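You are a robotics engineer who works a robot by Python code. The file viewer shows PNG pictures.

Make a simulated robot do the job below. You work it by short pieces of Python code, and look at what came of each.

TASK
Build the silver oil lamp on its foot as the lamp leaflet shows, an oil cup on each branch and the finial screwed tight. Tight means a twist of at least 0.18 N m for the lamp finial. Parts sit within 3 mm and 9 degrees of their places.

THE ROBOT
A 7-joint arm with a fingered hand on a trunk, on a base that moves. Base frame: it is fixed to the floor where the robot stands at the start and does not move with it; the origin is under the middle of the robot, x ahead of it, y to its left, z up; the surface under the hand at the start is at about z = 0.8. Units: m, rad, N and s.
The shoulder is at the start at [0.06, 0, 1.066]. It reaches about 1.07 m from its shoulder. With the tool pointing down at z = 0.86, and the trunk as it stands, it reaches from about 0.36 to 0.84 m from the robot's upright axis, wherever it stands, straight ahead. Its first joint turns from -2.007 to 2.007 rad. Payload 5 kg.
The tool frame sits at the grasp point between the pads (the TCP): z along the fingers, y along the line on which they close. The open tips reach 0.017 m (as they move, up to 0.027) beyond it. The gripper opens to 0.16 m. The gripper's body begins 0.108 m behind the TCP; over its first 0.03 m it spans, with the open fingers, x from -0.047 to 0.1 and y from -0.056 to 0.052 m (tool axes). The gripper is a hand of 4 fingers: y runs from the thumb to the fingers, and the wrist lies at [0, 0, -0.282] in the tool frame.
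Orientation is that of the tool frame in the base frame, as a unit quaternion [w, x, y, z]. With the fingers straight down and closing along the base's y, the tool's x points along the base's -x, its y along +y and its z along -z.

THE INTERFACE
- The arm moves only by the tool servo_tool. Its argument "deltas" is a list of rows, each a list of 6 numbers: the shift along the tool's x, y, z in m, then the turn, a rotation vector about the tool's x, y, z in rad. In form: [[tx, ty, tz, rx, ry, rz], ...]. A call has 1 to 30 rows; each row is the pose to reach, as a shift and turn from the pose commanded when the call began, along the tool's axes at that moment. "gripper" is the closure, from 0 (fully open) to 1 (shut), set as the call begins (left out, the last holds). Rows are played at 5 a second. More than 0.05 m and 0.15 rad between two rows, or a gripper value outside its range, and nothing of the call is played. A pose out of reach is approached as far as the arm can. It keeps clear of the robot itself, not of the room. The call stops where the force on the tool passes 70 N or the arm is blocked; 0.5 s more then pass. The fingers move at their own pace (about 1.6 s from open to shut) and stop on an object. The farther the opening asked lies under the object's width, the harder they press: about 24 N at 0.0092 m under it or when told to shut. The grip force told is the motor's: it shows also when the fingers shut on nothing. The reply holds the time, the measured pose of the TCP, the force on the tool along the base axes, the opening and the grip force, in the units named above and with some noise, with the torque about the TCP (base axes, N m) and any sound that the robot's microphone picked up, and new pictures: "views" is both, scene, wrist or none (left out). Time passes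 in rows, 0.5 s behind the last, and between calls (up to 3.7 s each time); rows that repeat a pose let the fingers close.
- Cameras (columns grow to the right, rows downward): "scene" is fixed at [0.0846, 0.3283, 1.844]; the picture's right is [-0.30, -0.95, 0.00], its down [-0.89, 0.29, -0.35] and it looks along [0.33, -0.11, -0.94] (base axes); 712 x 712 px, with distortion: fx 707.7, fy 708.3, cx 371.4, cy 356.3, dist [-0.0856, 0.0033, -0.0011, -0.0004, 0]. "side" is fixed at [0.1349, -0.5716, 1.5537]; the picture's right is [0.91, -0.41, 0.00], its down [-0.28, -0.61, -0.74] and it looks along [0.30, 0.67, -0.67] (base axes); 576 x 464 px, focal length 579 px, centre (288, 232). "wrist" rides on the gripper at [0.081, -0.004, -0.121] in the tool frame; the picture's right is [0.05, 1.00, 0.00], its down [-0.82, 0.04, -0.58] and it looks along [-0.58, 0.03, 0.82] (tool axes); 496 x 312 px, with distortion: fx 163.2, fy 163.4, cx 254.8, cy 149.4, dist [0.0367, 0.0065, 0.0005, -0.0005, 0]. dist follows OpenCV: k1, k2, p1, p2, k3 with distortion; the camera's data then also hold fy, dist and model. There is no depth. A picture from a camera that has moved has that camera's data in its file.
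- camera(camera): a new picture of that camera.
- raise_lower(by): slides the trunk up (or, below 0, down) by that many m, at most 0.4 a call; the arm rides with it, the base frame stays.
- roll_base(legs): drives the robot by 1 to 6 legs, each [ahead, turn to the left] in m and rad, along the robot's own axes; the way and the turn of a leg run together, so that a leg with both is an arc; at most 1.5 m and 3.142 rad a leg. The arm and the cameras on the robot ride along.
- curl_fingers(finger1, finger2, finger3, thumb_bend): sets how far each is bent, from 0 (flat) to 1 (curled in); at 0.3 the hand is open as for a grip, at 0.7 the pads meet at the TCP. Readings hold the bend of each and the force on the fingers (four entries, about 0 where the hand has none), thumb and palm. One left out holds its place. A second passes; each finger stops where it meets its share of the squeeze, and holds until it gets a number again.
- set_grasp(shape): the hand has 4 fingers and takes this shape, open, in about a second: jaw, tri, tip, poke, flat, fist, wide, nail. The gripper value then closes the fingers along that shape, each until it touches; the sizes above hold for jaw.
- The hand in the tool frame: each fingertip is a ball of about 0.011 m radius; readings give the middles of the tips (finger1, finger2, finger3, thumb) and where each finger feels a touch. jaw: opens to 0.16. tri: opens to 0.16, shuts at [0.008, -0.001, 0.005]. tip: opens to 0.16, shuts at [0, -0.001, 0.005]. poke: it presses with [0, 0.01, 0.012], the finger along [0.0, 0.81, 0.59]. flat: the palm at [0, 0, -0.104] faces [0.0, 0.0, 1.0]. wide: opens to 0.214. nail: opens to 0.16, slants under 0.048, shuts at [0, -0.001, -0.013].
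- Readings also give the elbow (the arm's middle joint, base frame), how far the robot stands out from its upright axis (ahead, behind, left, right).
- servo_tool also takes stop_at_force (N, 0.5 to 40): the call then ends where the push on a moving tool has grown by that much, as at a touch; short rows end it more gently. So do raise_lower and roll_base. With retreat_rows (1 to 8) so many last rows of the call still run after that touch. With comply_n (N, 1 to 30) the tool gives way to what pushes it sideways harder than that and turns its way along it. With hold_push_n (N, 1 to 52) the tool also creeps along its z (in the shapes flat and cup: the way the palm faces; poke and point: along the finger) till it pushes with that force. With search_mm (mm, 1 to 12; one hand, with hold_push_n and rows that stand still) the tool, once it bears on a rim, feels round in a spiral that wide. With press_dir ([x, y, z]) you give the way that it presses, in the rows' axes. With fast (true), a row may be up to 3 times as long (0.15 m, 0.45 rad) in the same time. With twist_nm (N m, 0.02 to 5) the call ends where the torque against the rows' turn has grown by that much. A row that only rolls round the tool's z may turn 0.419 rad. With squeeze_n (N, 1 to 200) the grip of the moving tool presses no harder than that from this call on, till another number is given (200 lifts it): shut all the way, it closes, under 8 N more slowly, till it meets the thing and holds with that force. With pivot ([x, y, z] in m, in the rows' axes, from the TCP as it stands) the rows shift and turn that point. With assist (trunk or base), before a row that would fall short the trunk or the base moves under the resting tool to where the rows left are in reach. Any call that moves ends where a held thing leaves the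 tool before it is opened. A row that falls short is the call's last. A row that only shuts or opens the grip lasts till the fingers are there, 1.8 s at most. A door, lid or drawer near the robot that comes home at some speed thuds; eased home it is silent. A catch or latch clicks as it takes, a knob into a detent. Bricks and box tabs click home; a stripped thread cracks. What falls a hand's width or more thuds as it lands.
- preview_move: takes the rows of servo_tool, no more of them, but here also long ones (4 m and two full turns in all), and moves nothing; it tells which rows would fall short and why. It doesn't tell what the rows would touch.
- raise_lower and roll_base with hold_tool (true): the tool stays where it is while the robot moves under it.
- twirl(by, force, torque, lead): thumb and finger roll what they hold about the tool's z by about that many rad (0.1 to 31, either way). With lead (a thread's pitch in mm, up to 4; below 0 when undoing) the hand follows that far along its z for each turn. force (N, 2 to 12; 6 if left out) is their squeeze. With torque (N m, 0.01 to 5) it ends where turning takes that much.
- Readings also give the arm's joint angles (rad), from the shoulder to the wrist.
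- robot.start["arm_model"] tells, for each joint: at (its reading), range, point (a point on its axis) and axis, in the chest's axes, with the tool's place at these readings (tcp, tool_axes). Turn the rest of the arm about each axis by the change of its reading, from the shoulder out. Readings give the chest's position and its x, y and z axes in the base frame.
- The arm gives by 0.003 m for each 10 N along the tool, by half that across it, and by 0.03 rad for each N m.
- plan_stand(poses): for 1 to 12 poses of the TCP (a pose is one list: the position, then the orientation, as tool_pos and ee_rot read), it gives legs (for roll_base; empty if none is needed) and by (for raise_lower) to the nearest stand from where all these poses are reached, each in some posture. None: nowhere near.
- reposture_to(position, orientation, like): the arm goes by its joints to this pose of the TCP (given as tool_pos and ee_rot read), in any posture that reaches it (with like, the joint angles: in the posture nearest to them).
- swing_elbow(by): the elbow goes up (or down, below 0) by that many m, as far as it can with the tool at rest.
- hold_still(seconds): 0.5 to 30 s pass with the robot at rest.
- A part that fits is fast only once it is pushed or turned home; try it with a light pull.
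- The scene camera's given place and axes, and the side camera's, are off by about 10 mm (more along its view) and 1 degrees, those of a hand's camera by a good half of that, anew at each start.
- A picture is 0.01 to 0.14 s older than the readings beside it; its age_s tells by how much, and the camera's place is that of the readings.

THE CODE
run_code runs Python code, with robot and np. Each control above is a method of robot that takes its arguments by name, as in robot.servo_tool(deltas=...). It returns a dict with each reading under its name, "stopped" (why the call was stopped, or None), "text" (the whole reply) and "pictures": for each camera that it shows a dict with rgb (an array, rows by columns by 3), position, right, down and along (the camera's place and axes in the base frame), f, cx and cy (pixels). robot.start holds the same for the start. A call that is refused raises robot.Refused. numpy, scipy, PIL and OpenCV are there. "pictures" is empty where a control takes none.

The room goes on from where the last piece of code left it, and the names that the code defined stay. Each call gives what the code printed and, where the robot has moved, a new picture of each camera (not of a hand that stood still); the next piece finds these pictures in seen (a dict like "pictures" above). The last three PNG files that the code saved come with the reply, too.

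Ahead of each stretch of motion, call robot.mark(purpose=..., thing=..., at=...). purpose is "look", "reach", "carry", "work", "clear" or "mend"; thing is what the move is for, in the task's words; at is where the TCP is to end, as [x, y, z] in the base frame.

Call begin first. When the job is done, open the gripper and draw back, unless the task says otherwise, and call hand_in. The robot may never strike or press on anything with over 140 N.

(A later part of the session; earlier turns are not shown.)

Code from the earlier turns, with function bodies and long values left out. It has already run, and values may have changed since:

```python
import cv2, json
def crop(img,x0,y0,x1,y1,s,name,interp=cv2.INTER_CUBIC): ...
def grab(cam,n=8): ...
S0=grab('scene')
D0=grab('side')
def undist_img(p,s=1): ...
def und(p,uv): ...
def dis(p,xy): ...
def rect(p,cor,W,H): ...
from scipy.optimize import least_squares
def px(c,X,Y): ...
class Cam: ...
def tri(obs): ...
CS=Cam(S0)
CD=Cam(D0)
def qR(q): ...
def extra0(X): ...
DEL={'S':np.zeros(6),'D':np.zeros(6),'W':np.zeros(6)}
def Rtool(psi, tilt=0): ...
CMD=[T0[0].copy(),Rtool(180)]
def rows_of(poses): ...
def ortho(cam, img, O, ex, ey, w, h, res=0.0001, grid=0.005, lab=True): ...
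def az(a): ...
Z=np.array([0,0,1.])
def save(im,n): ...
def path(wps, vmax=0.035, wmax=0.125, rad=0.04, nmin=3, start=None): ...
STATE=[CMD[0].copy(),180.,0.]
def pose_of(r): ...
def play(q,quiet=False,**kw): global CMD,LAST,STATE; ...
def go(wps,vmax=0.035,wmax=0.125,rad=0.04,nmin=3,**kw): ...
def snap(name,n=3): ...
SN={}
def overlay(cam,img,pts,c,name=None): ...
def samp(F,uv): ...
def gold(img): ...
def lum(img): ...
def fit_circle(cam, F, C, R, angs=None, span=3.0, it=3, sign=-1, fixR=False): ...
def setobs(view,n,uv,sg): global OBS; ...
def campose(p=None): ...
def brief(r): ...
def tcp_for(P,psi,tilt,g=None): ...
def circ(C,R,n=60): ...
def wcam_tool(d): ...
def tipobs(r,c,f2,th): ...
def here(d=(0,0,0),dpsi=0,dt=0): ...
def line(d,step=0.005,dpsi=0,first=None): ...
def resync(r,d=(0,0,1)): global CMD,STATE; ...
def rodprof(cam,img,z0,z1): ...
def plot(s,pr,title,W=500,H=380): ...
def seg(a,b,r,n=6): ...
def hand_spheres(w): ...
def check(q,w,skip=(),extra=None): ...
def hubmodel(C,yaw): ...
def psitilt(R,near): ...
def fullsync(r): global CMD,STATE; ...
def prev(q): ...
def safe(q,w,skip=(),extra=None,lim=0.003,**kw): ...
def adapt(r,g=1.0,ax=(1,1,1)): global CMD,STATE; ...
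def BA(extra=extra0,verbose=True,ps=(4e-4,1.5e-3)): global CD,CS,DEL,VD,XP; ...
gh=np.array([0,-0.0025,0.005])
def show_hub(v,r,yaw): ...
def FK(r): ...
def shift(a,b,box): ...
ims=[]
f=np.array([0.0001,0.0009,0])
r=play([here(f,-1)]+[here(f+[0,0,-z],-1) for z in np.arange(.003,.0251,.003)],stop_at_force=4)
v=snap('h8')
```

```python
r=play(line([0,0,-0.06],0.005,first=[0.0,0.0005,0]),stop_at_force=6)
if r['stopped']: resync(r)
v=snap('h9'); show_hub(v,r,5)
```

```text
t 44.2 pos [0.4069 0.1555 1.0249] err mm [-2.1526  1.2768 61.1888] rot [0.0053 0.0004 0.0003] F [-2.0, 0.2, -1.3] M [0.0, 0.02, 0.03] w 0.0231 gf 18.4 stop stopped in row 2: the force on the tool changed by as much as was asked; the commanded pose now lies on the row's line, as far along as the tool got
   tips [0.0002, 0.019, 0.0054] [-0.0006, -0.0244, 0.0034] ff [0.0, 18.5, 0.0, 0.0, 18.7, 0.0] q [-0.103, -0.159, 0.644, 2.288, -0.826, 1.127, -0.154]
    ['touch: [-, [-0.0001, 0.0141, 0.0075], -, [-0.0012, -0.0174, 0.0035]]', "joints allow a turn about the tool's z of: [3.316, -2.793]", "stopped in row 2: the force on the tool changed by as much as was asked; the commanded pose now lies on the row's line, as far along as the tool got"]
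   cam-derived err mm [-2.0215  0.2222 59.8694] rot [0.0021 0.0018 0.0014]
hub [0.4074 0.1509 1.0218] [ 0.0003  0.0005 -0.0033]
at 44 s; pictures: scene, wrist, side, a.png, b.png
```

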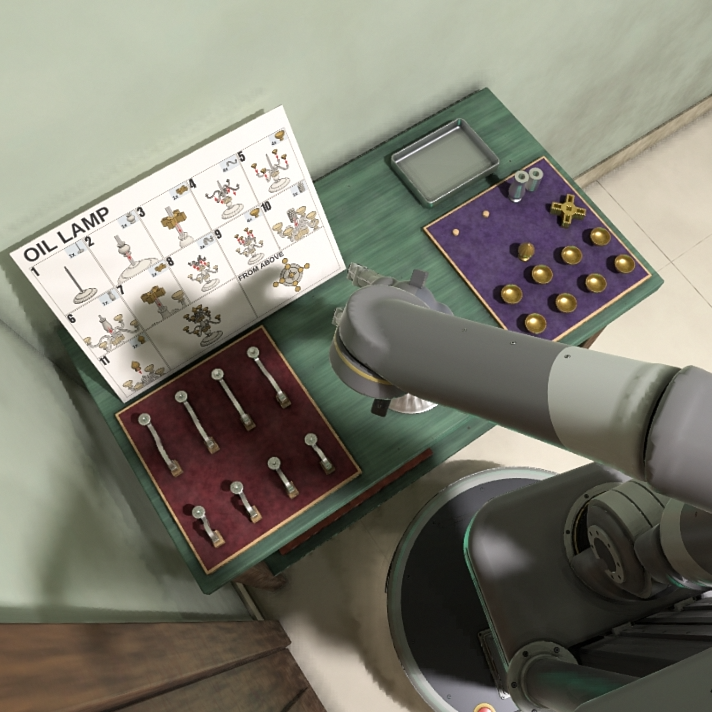

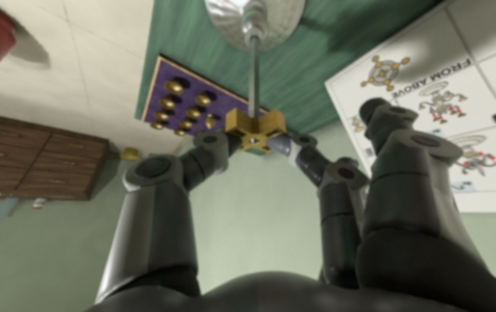

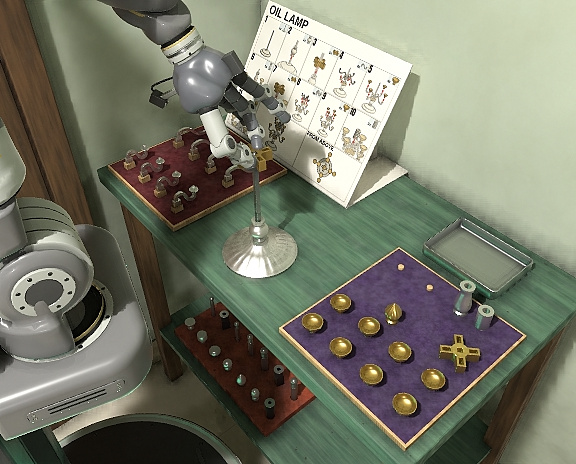

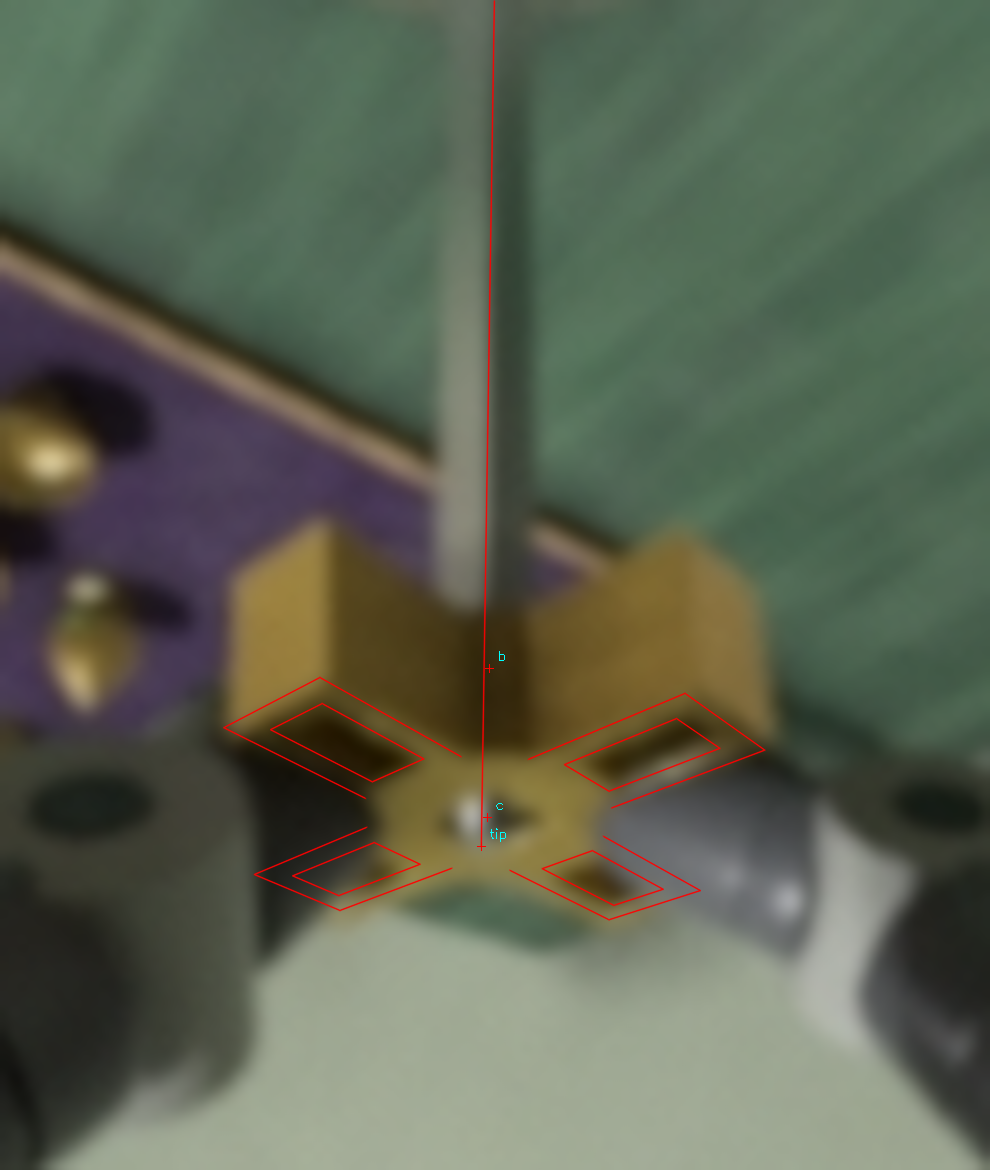

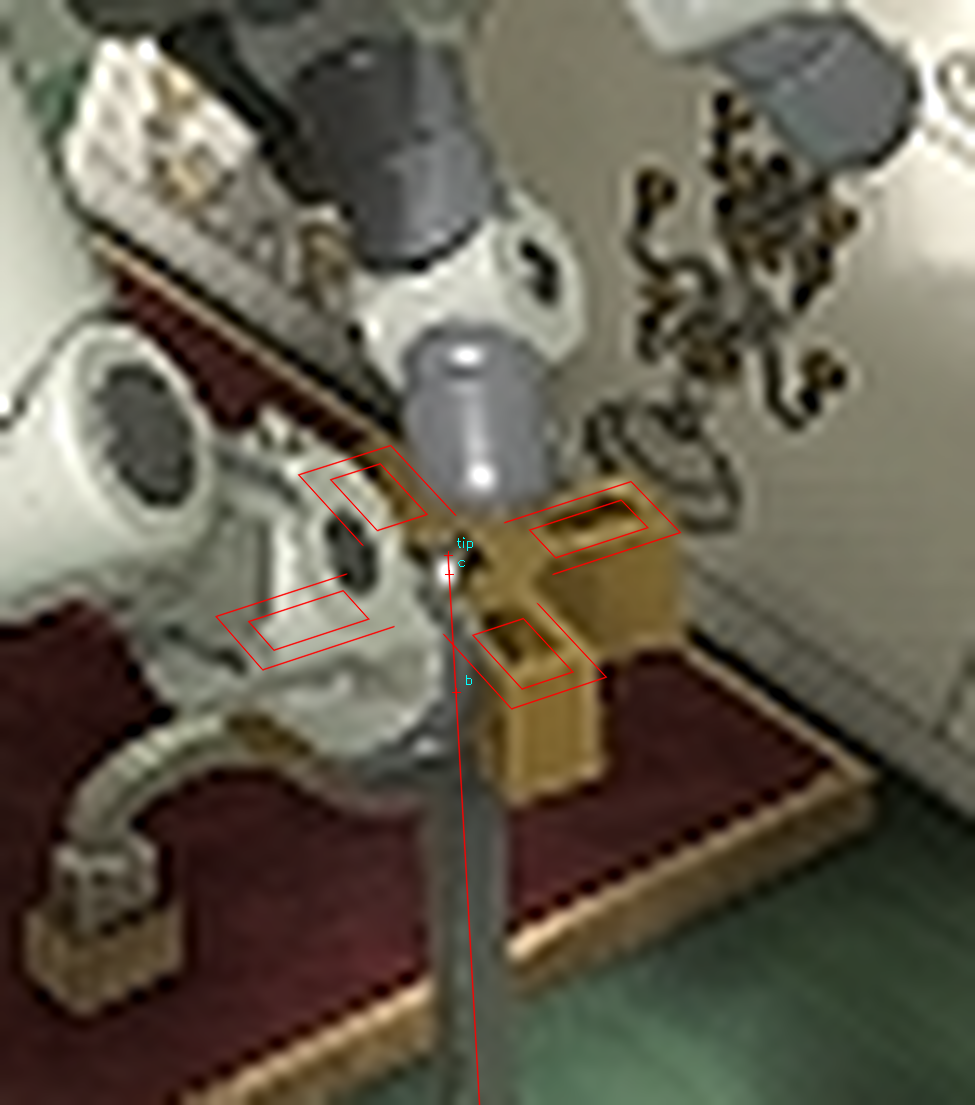

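```python
from scipy.special import erf
def fitrod(cam,img,z0,z1):
    azm,s,pr=rodprof(cam,img,z0,z1); m=np.abs(s)<10.5; s=s[m]; pr=pr[m]
    def basis(x):
        st=[.5+.5*erf((s-e)/(x[3]*1.414)) for e in x[:3]]
        return np.c_[1-st[0],st[0]-st[1],st[1]-st[2],st[2]]
    def f(x):
        B=basis(x); return (B@np.linalg.lstsq(B,pr,rcond=None)[0]-pr).ravel()
    o=least_squares(f,[-5.5,-.8,5.5,1.]); a,c_,b,sg=o.x
    off=c_-(a+b)/2
    return 'az %.1f edges %.2f %.2f w %.2f ctr %.2f corner %.2f -> %.1f  sig %.2f rms %.1f'%(azm,a,b,b-a,(a+b)/2,off,azm+np.degrees(np.arcsin(off/5.66)),sg,np.sqrt(np.mean(o.fun**2)))
for k,z0,z1 in[('b3',.97,1.0),('b3',.94,.97),('b4',.94,.975),('h5',.95,.985),('h6',.95,.985),('h7',.95,.985),('h8',.95,.985),('h9',.95,.985),('h9',.92,.95)]:
    print(k,fitrod(Cam(SN[k]['W'],DEL['W']),SN[k]['W']['rgb'],z0,z1))
print(fitrod(CS,S0['rgb'],.89,.95)); print(fitrod(CS,S0['rgb'],.97,1.0)); print(fitrod(CD,SN['h7']['D']['rgb'],.93,.965))
v=SN['h9']; p,R=v['r']['cp']; Hc=p+R@gh+Z*.0026
save(np.hstack([ortho(Cam(v['W'],DEL['W']),v['W']['rgb'],Hc,az(5),az(95),.075,.075),ortho(CD,v['D']['rgb'],Hc+Z*.001,az(5),az(95),.075,.075)]),'a.png')
v=SN['h0']; overlay(Cam(v['W'],DEL['W']),v['W']['rgb'],{str(z):np.r_[XP['tip'][:2],z]+az(60)*.008 for z in(1.0,1.005,1.01,1.015,1.02,1.025)},(255,30,300,90,18),'b.png');
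```

```text
b3 az 152.9 edges -5.33 5.58 w 10.91 ctr 0.13 corner -1.31 -> 139.5  sig 1.12 rms 0.3
b3 az 152.9 edges -5.13 5.45 w 10.58 ctr 0.16 corner -1.28 -> 139.9  sig 1.25 rms 0.3
b4 az 153.2 edges -5.19 5.58 w 10.77 ctr 0.19 corner -1.23 -> 140.7  sig 1.09 rms 0.4
h5 az 144.7 edges -4.32 6.53 w 10.84 ctr 1.11 corner -0.39 -> 140.8  sig 1.25 rms 0.3
h6 az 143.4 edges -5.86 5.09 w 10.95 ctr -0.39 corner -0.54 -> 137.9  sig 1.02 rms 0.5
h7 az 144.0 edges -5.23 5.68 w 10.91 ctr 0.22 corner -0.46 -> 139.3  sig 1.00 rms 0.5
h8 az 142.9 edges -5.23 5.77 w 11.00 ctr 0.27 corner -0.19 -> 140.9  sig 1.01 rms 0.5
h9 az 142.6 edges -5.24 5.66 w 10.89 ctr 0.21 corner -0.26 -> 140.0  sig 0.97 rms 0.7
h9 az 142.6 edges -5.04 5.83 w 10.87 ctr 0.40 corner -0.17 -> 140.9  sig 1.11 rms 0.3
az 151.5 edges -5.06 5.41 w 10.47 ctr 0.18 corner -0.95 -> 141.8  sig 0.68 rms 2.4
az 151.5 edges -5.45 3.43 w 8.88 ctr -1.01 corner 0.30 -> 154.5  sig 0.67 rms 1.7
az -110.3 edges -5.09 4.92 w 10.02 ctr -0.09 corner -2.28 -> -134.1  sig 0.50 rms 3.6
at 44 s; pictures: a.png, b.png
```

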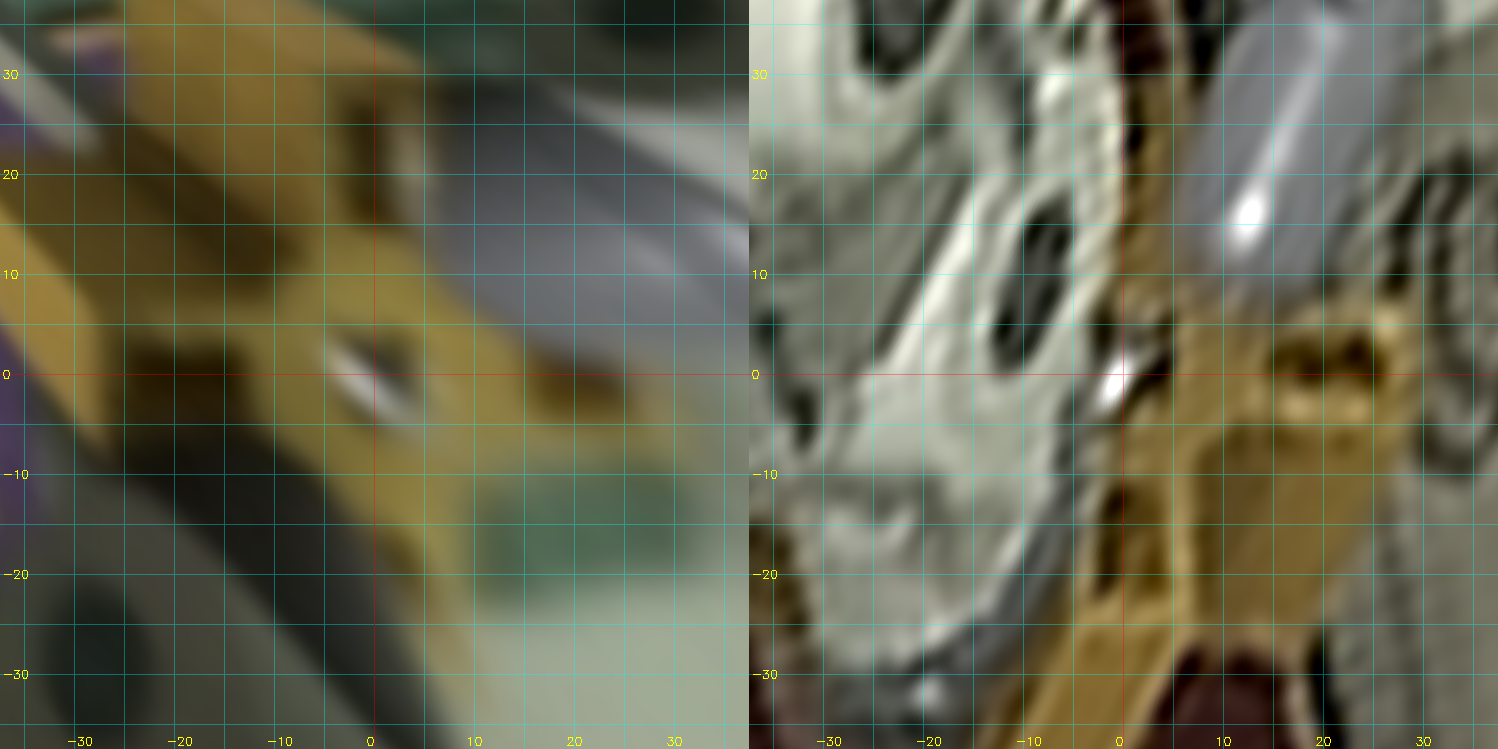

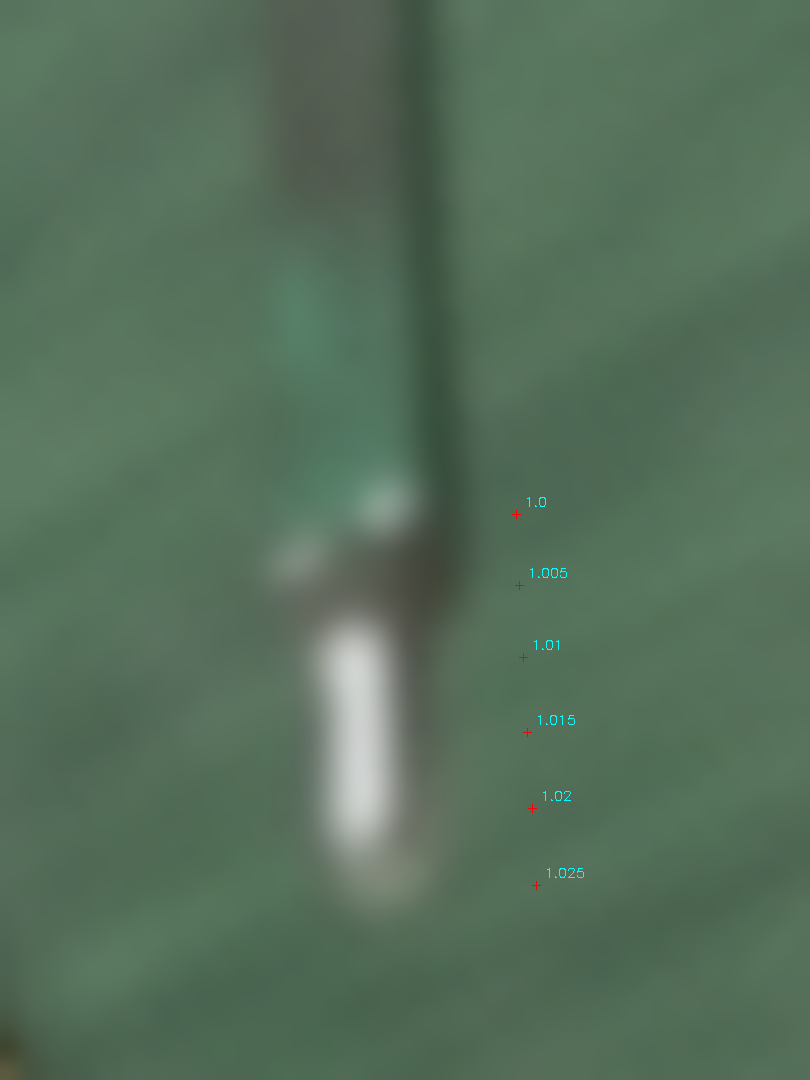

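```python
def down_dir(): return list(map(float,CMD[1].T@np.array([0,0,-1.])))
robot.mark(purpose='work',thing='lower hub',at=[0.407,0.154,1.0])
f=np.array([-0.0003,-0.0003,0])
r=play([here(f,-.7),here(f,-1.5),here(f,-1.5),here(f,-1.5),here(f,-1.5)],hold_push_n=5,press_dir=down_dir())
resync(r); print(r['text'][-400:])
v=snap('h10'); show_hub(v,r,5)
```

```text
t 45.3 pos [0.407  0.1555 1.0248] err mm [-1.7526  1.5768  1.2194] rot [-0.0013 -0.0021 -0.0014] F [-0.3, 2.2, 2.9] M [0.02, 0.03, 0.06] w 0.0231 gf 17.7 stop None
   tips [0.0002, 0.019, 0.0054] [-0.0006, -0.0244, 0.0034] ff [0.0, 20.2, 0.1, 0.1, 18.5, 0.0] q [-0.099, -0.143, 0.654, 2.276, -0.845, 1.155, -0.127]
    ['mean force: [-0.63, 2.29, 3.25]', 'touch: [-, [-0.001, 0.0139, 0.0096], -, [-0.0008, -0.0167, 0.0031]]', "joints allow a turn about the tool's z of: [3.316, -2.793]"]
   cam-derived err mm [-1.6537  0.0862  0.5032] rot [-0.0019  0.0001 -0.0003]
es: [-0.099, -0.143, 0.654, 2.276, -0.845, 1.155, -0.127]
elbow: [0.0357, 0.0236, 1.4523]
joints allow a turn about the tool's z of: [3.316, -2.793]
trunk travel left (down, up): [-0.676, 0.314]
robot x, y, heading: [-0.0026, 0.0006, 0.002]
stands out: [0.509, 0.302, 0.345, 0.345]
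chest position: [-0.0003, 0.001, 1.0655]
chest axes: [[1.0, 0.0, -0.0001], [0.0, 1.0, -0.0004], [0.0001, 0.0004, 1.0]]
hub [0.4074 0.1505 1.0224] [ 0.0002  0.     -0.0027]
at 45 s; pictures: scene, wrist, side, a.png, b.png
```

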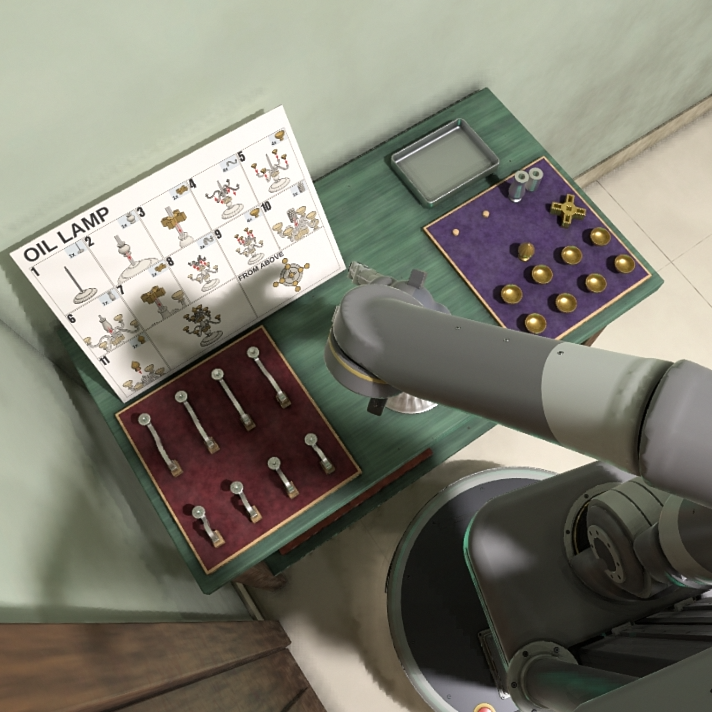

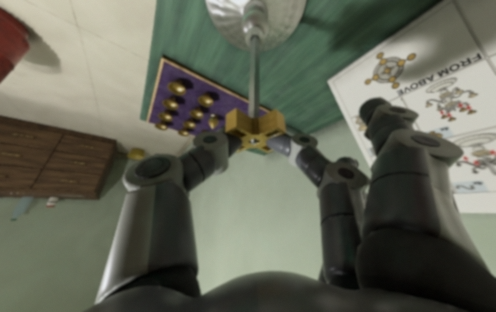

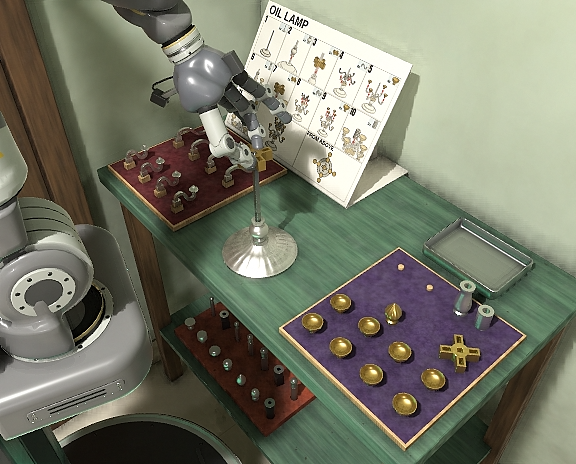

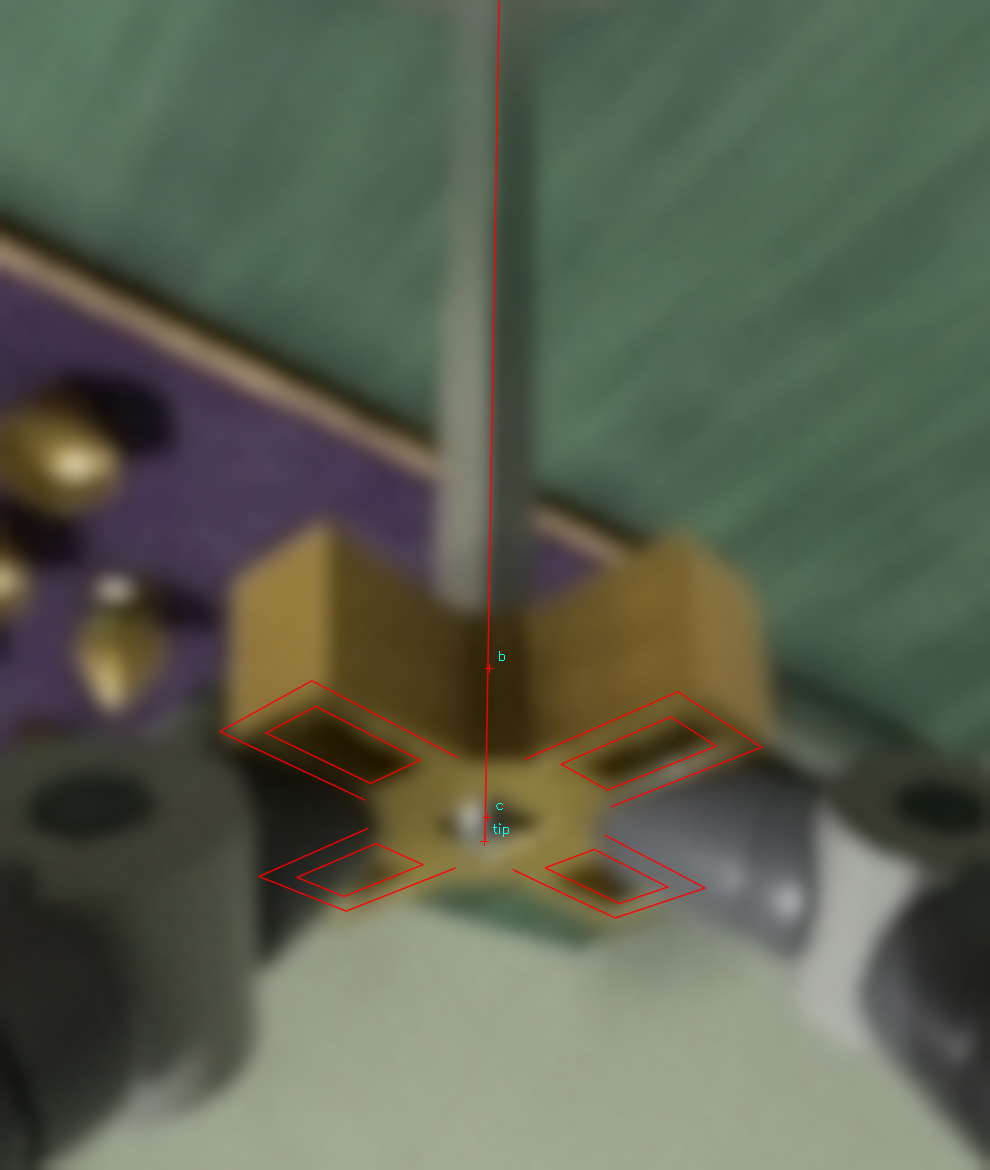

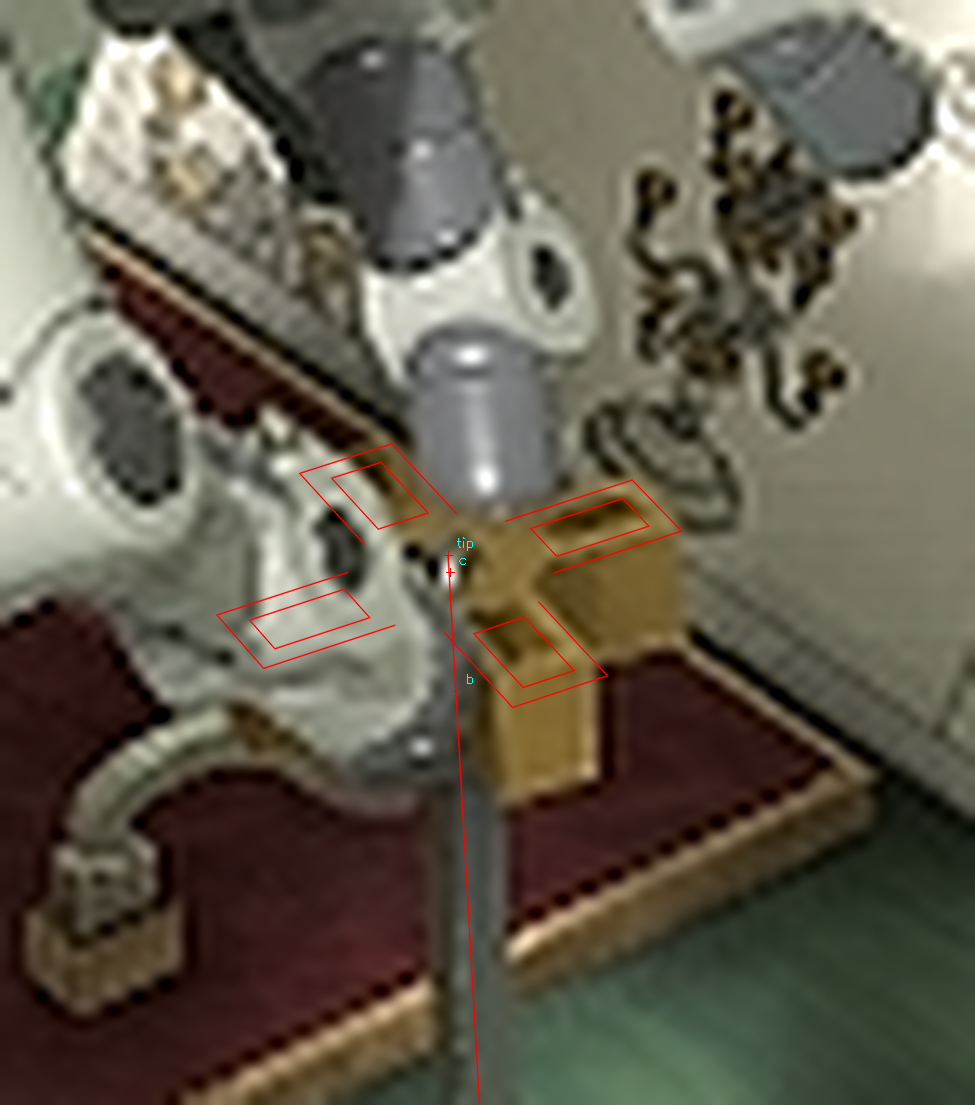

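```python
f=np.array([-0.0001,0.0004,0])
r=play([here(f,a) for a in(.7,1.4,2.0,2.5,3.0,3.5,4.0,4.0,4.0)],hold_push_n=4,press_dir=down_dir())
resync(r)
v=snap('h11'); show_hub(v,r,STATE[1]-135.8)
```

```text
t 47.6 pos [0.4071 0.1573 1.02  ] err mm [-1.5526  2.9768 -4.0838] rot [ 0.0033 -0.0017  0.0017] F [-0.6, 0.4, -0.4] M [0.01, 0.01, 0.0] w 0.0219 gf 17.8 stop None
   tips [0.0002, 0.019, 0.0054] [-0.0001, -0.0249, 0.0042] ff [0.0, 17.3, 0.0, 0.0, 18.5, 0.1] q [-0.108, -0.168, 0.637, 2.307, -0.819, 1.091, -0.173]
    ['mean force: [-1.06, 1.04, -1.24]', 'touch: [-, [-0.0003, 0.0138, 0.0088], -, [-0.0005, -0.0179, 0.0038]]', "joints allow a turn about the tool's z of: [3.316, -2.793]"]
   cam-derived err mm [-1.8871  0.4623 -4.9216] rot [ 0.0006 -0.0007 -0.0022]
hub [0.4073 0.1513 1.0174] [ 0.0002  0.0009 -0.0077]
at 48 s; pictures: scene, wrist, side, a.png, b.png
```

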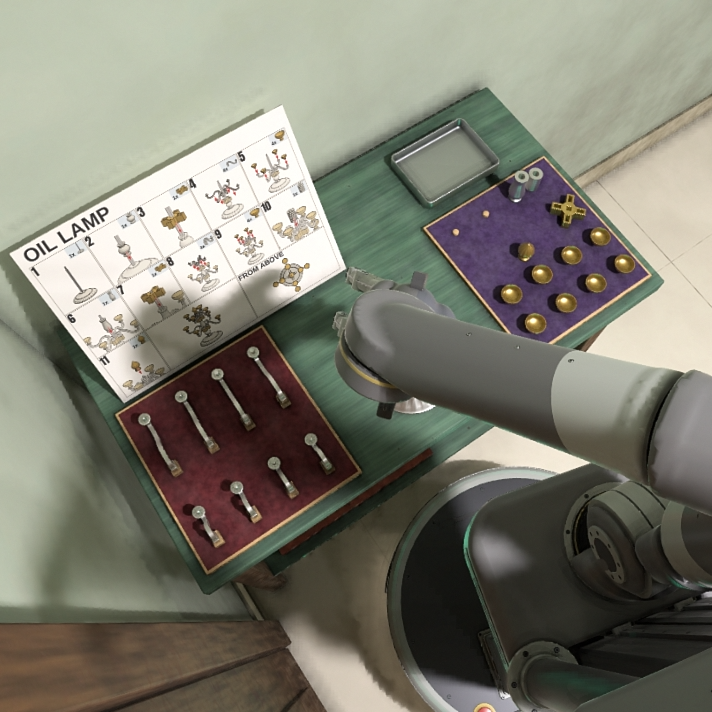

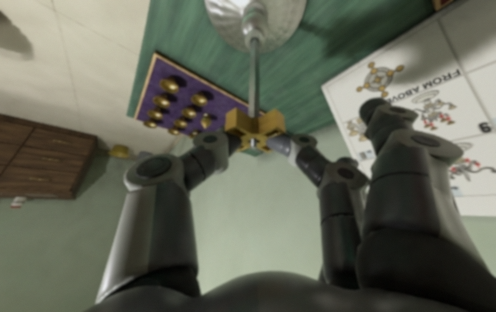

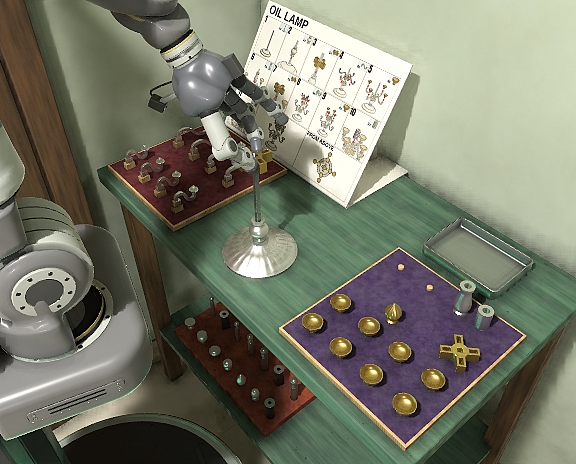

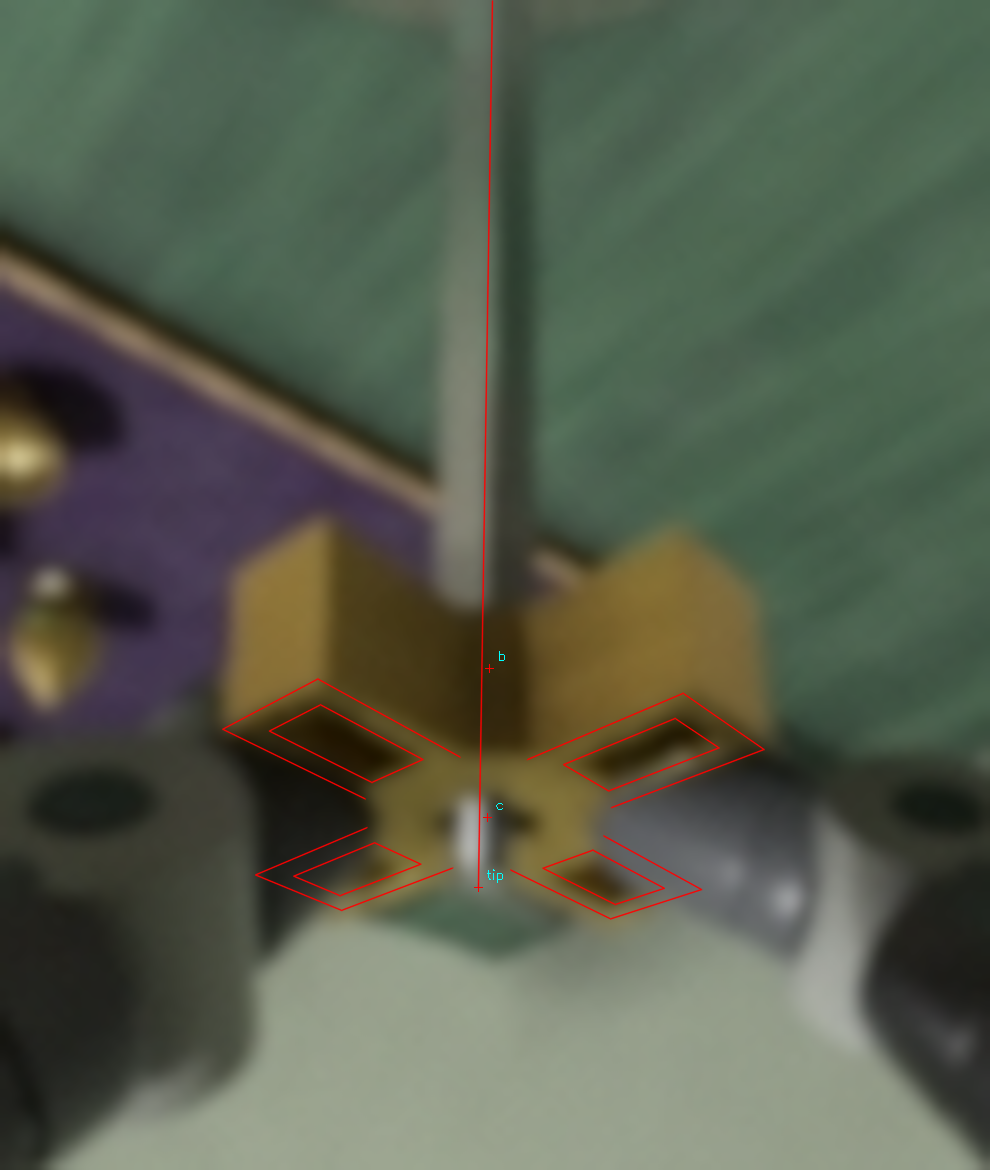

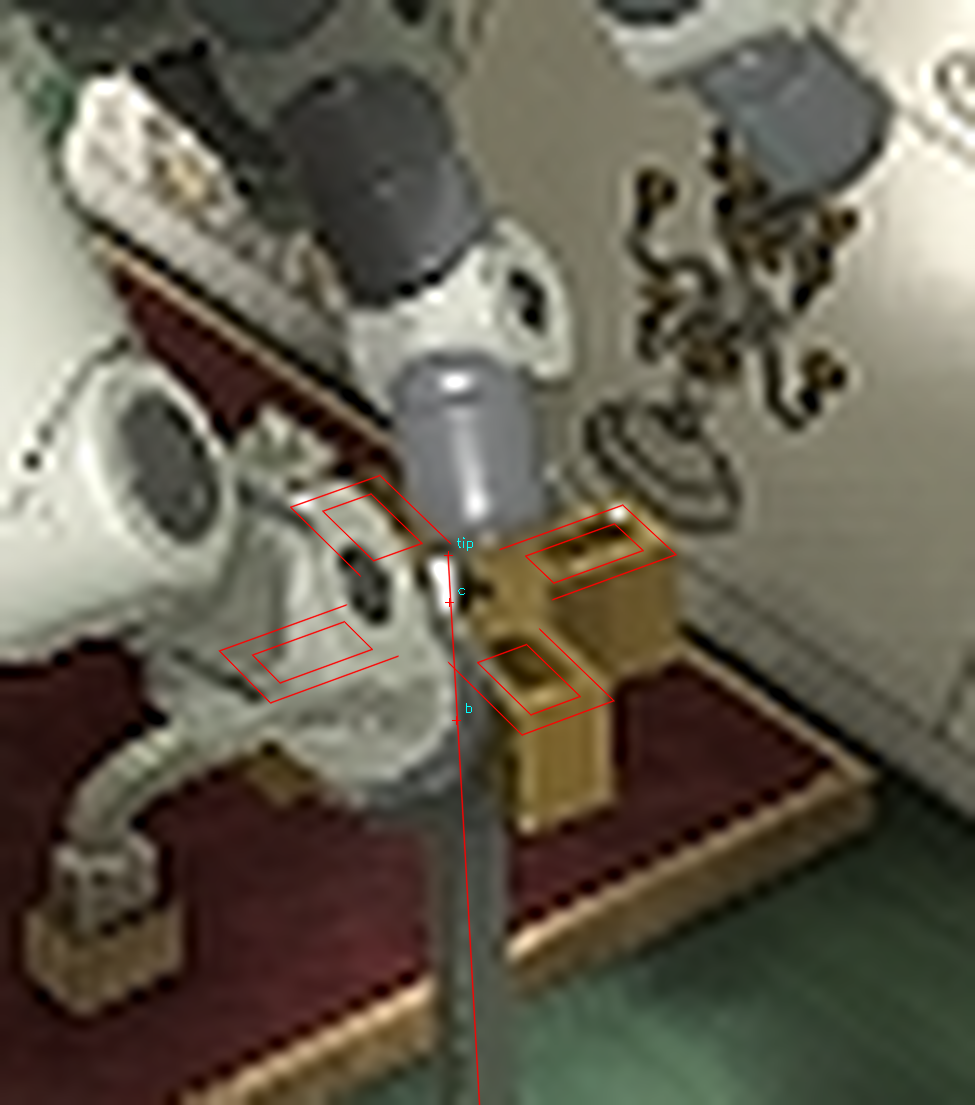

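```python
robot.mark(purpose='carry',thing='lower hub',at=[0.407,0.154,0.9])
r=play(line([0,0,-0.06],0.005,first=[-0.0002,0.0002,0]),stop_at_force=6)
if r['stopped']: resync(r)
v=snap('h12'); p,R=r['cp']; print(p+R@gh+Z*.0026)
```

```text
t 50.4 pos [0.407  0.1568 0.9602] err mm [-1.4526  2.2768  1.0378] rot [0.0041 0.0006 0.0022] F [-2.9, -0.3, 2.4] M [0.05, 0.01, 0.0] w 0.0218 gf 17.7 stop None
   tips [0.0002, 0.0179, 0.0054] [-0.0001, -0.0249, 0.0042] ff [0.0, 18.7, 0.1, 0.0, 20.5, 0.0] q [-0.106, -0.037, 0.681, 2.386, -0.953, 0.969, 0.089]
    ['touch: [-, [-0.0011, 0.0136, 0.0098], -, [-0.0014, -0.0182, 0.0035]]', "joints allow a turn about the tool's z of: [2.793, -2.967]"]
   cam-derived err mm [-1.6271 -0.8405  0.5708] rot [ 0.0013  0.     -0.0009]
[0.4073 0.1502 0.958 ]
at 50 s; pictures: scene, wrist, side
```

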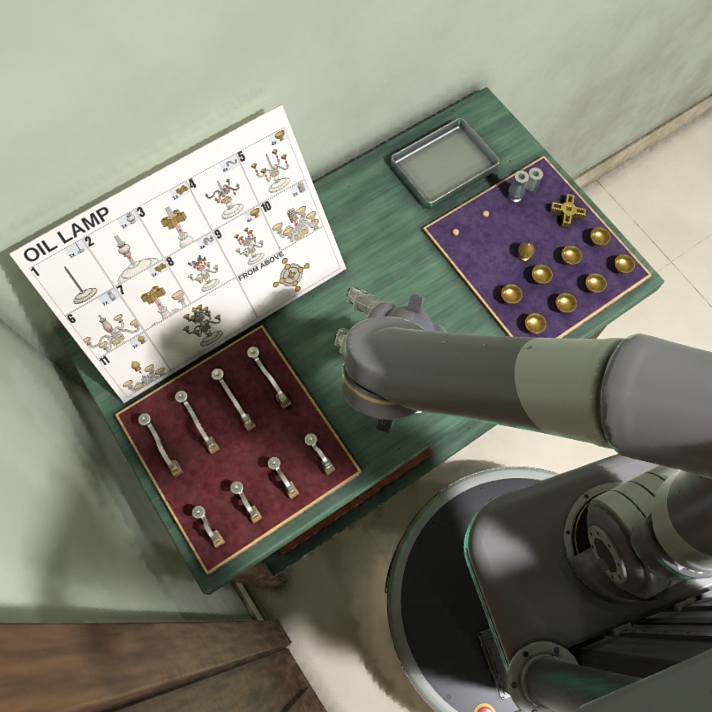

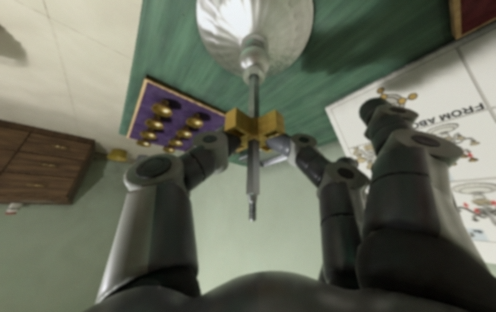

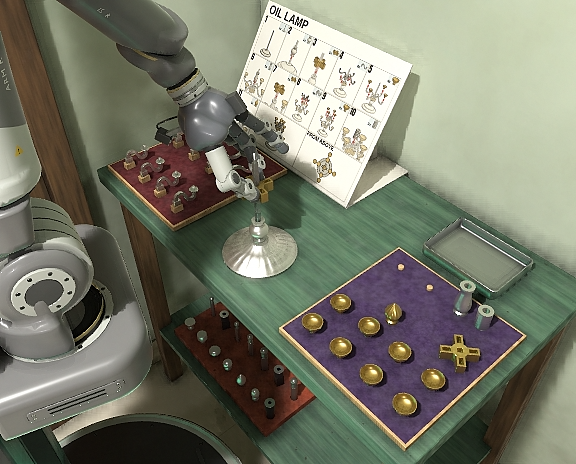

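```python
r=play(line([0,0,-0.065],0.005,first=[-0.0007,-0.0001,0]),stop_at_force=6)
if r['stopped']: resync(r)
v=snap('h13'); p,R=r['cp']; Hc=p+R@gh+Z*.0026; print(Hc)
M={**hubmodel(Hc,7.7),'c':Hc,'b':Hc-Z*.018,'tip':XP['tip'],'rod':np.array([XP['tip'],XP['foot']])}
overlay(Cam(v['W'],DEL['W']),v['W']['rgb'],M,(200,50,310,180,9),'a.png');
overlay(CD,v['D']['rgb'],M,(220,175,295,255,13),'b.png');
```

```text
t 53.0 pos [0.4061 0.1553 0.9181] err mm [-1.6526  0.8768 23.9378] rot [0.0041 0.0006 0.0022] F [3.2, -1.8, -4.6] M [0.1, -0.02, 0.09] w 0.0216 gf 18.2 stop stopped in row 10: the force on the tool changed by as much as was asked; the commanded pose now lies on the row's line, as far along as the tool got
   tips [-0.0002, 0.0184, 0.0055] [-0.0001, -0.0249, 0.0042] ff [0.1, 19.5, 0.0, 0.1, 18.3, 0.0] q [-0.127, 0.075, 0.686, 2.428, -1.101, 0.915, 0.3]
    ['touch: [-, [0.0003, 0.0143, 0.008], -, [-0.0003, -0.0182, 0.0029]]', "joints allow a turn about the tool's z of: [2.618, -3.316]", "stopped in row 10: the force on the tool changed by as much as was asked; the commanded pose now lies on the row's line, as far along as the tool got"]
   cam-derived err mm [-1.5096 -0.5458 24.1581] rot [ 0.0008 -0.0004  0.0003]
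[0.4068 0.1504 0.9166]
at 53 s; pictures: scene, wrist, side, a.png, b.png
```

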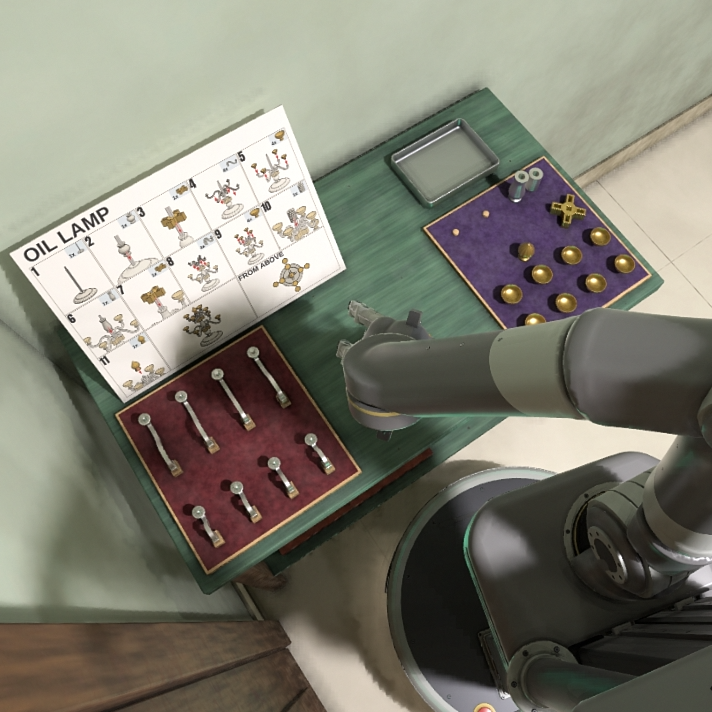

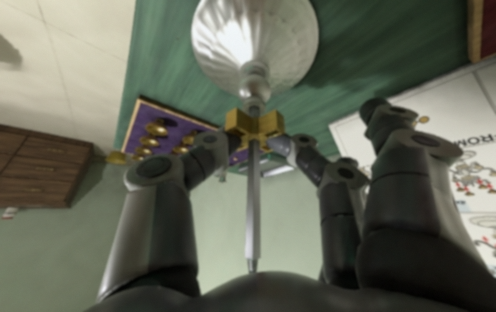

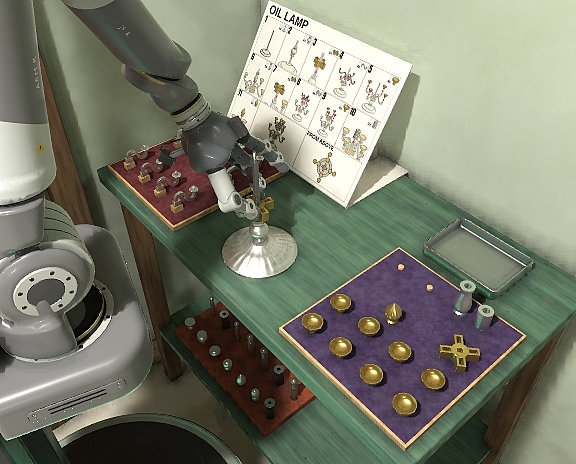

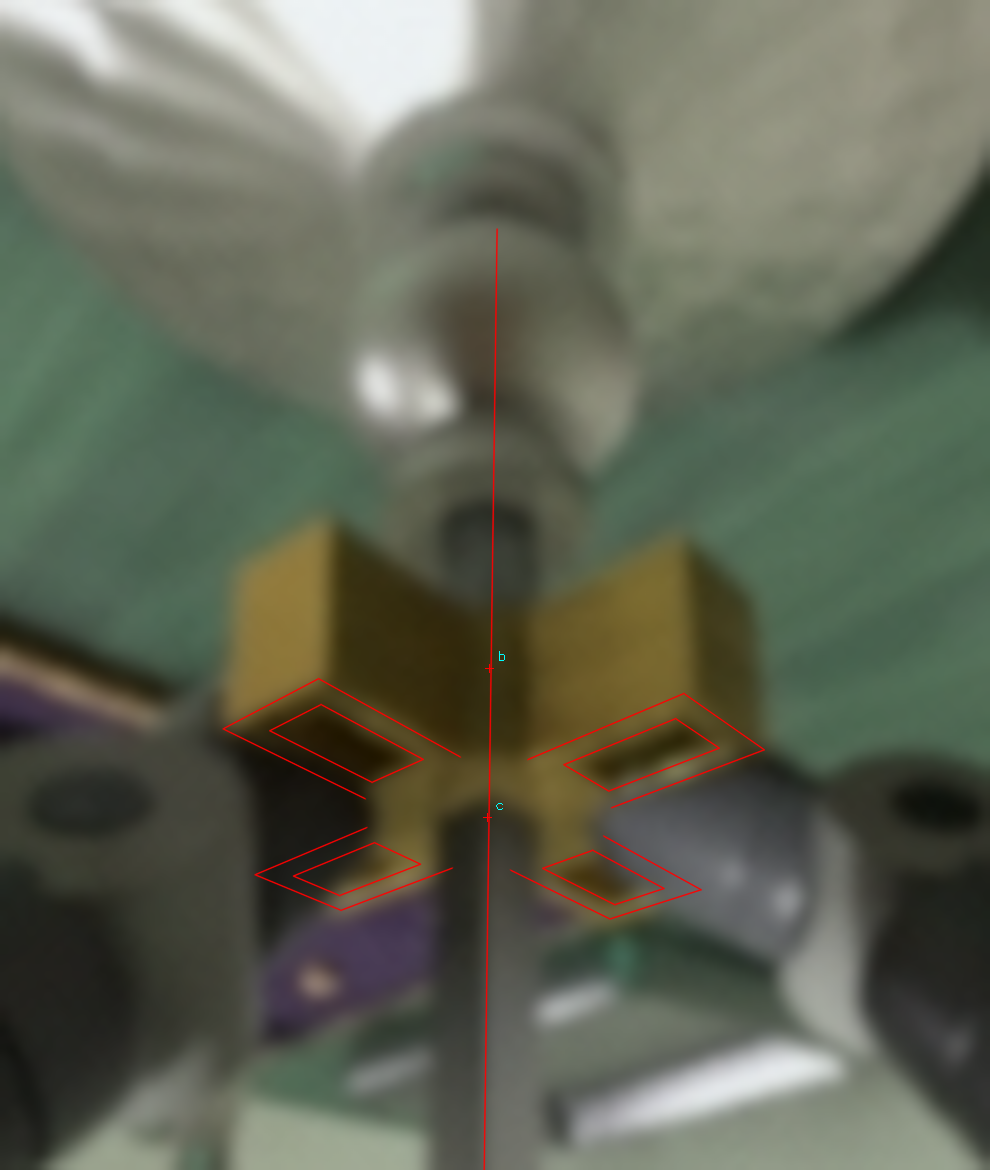

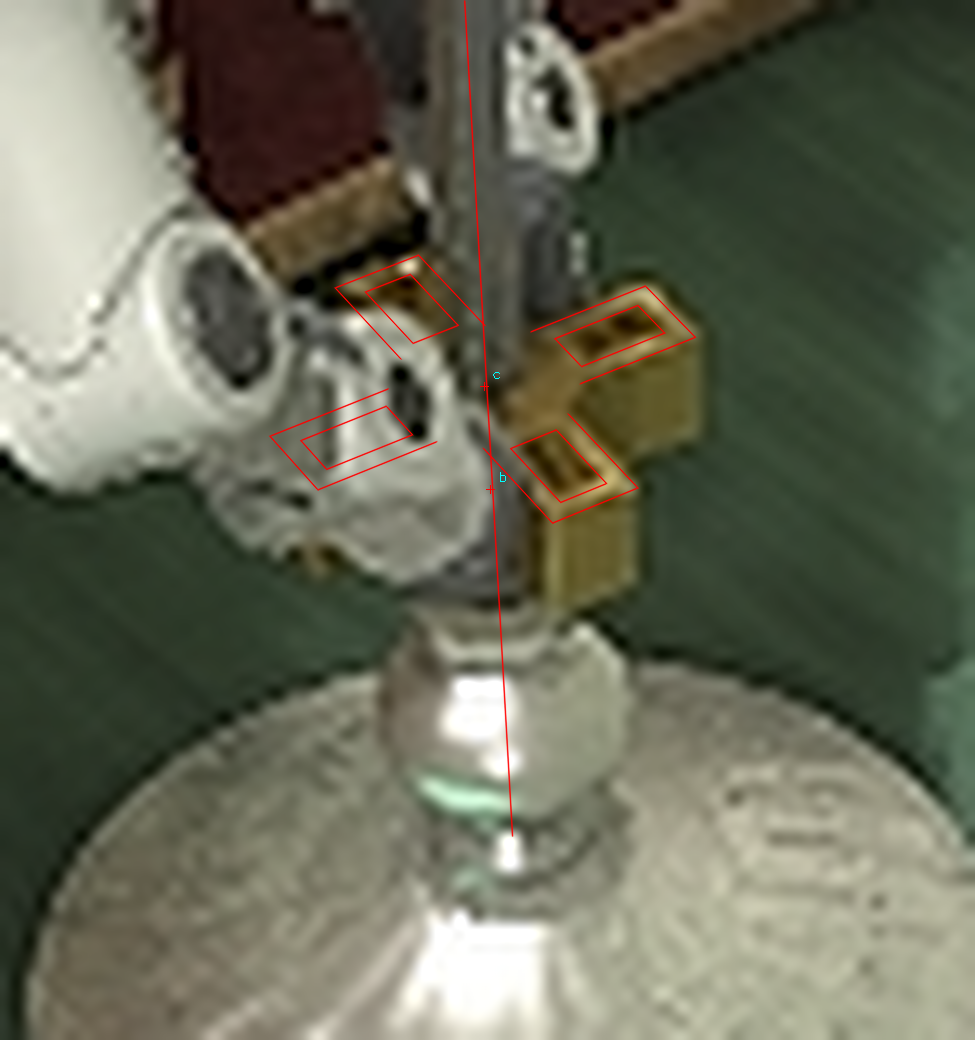

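```python
r=play(line([0,0,-0.021],0.0035,first=[0.0006,-0.0003,0],dpsi=1.0),stop_at_force=11)
if r['stopped']: resync(r)
v=snap('h14'); p,R=r['cp']; Hc=p+R@gh+Z*.0026; print(Hc)
M={**hubmodel(Hc,8.5),'c':Hc,'b':Hc-Z*.018,'tip':XP['tip'],'rod':np.array([XP['tip'],XP['foot']])}
overlay(Cam(v['W'],DEL['W']),v['W']['rgb'],M,(200,50,310,180,9),'a.png');
overlay(CD,v['D']['rgb'],M,(220,175,295,255,13),'b.png');
```

```text
t 54.6 pos [0.4064 0.1566 0.9002] err mm [-1.9526  2.4768  2.8797] rot [ 0.0021 -0.0017 -0.0022] F [1.0, -0.8, -0.8] M [0.12, 0.01, 0.03] w 0.0216 gf 18.2 stop None
   tips [-0.0002, 0.0184, 0.0055] [-0.0001, -0.0249, 0.0042] ff [0.0, 20.5, 0.0, 0.0, 19.3, 0.0] q [-0.141, 0.126, 0.677, 2.445, -1.178, 0.89, 0.386]
    ['touch: [-, [-0.0004, 0.0142, 0.01], -, [0.0001, -0.0186, 0.0027]]', "joints allow a turn about the tool's z of: [2.618, -3.316]"]
   cam-derived err mm [-2.3609  0.1775  4.2617] rot [ 0.0028 -0.0014 -0.0024]
[0.4066 0.1508 0.8998]
at 55 s; pictures: scene, wrist, side, a.png, b.png
```

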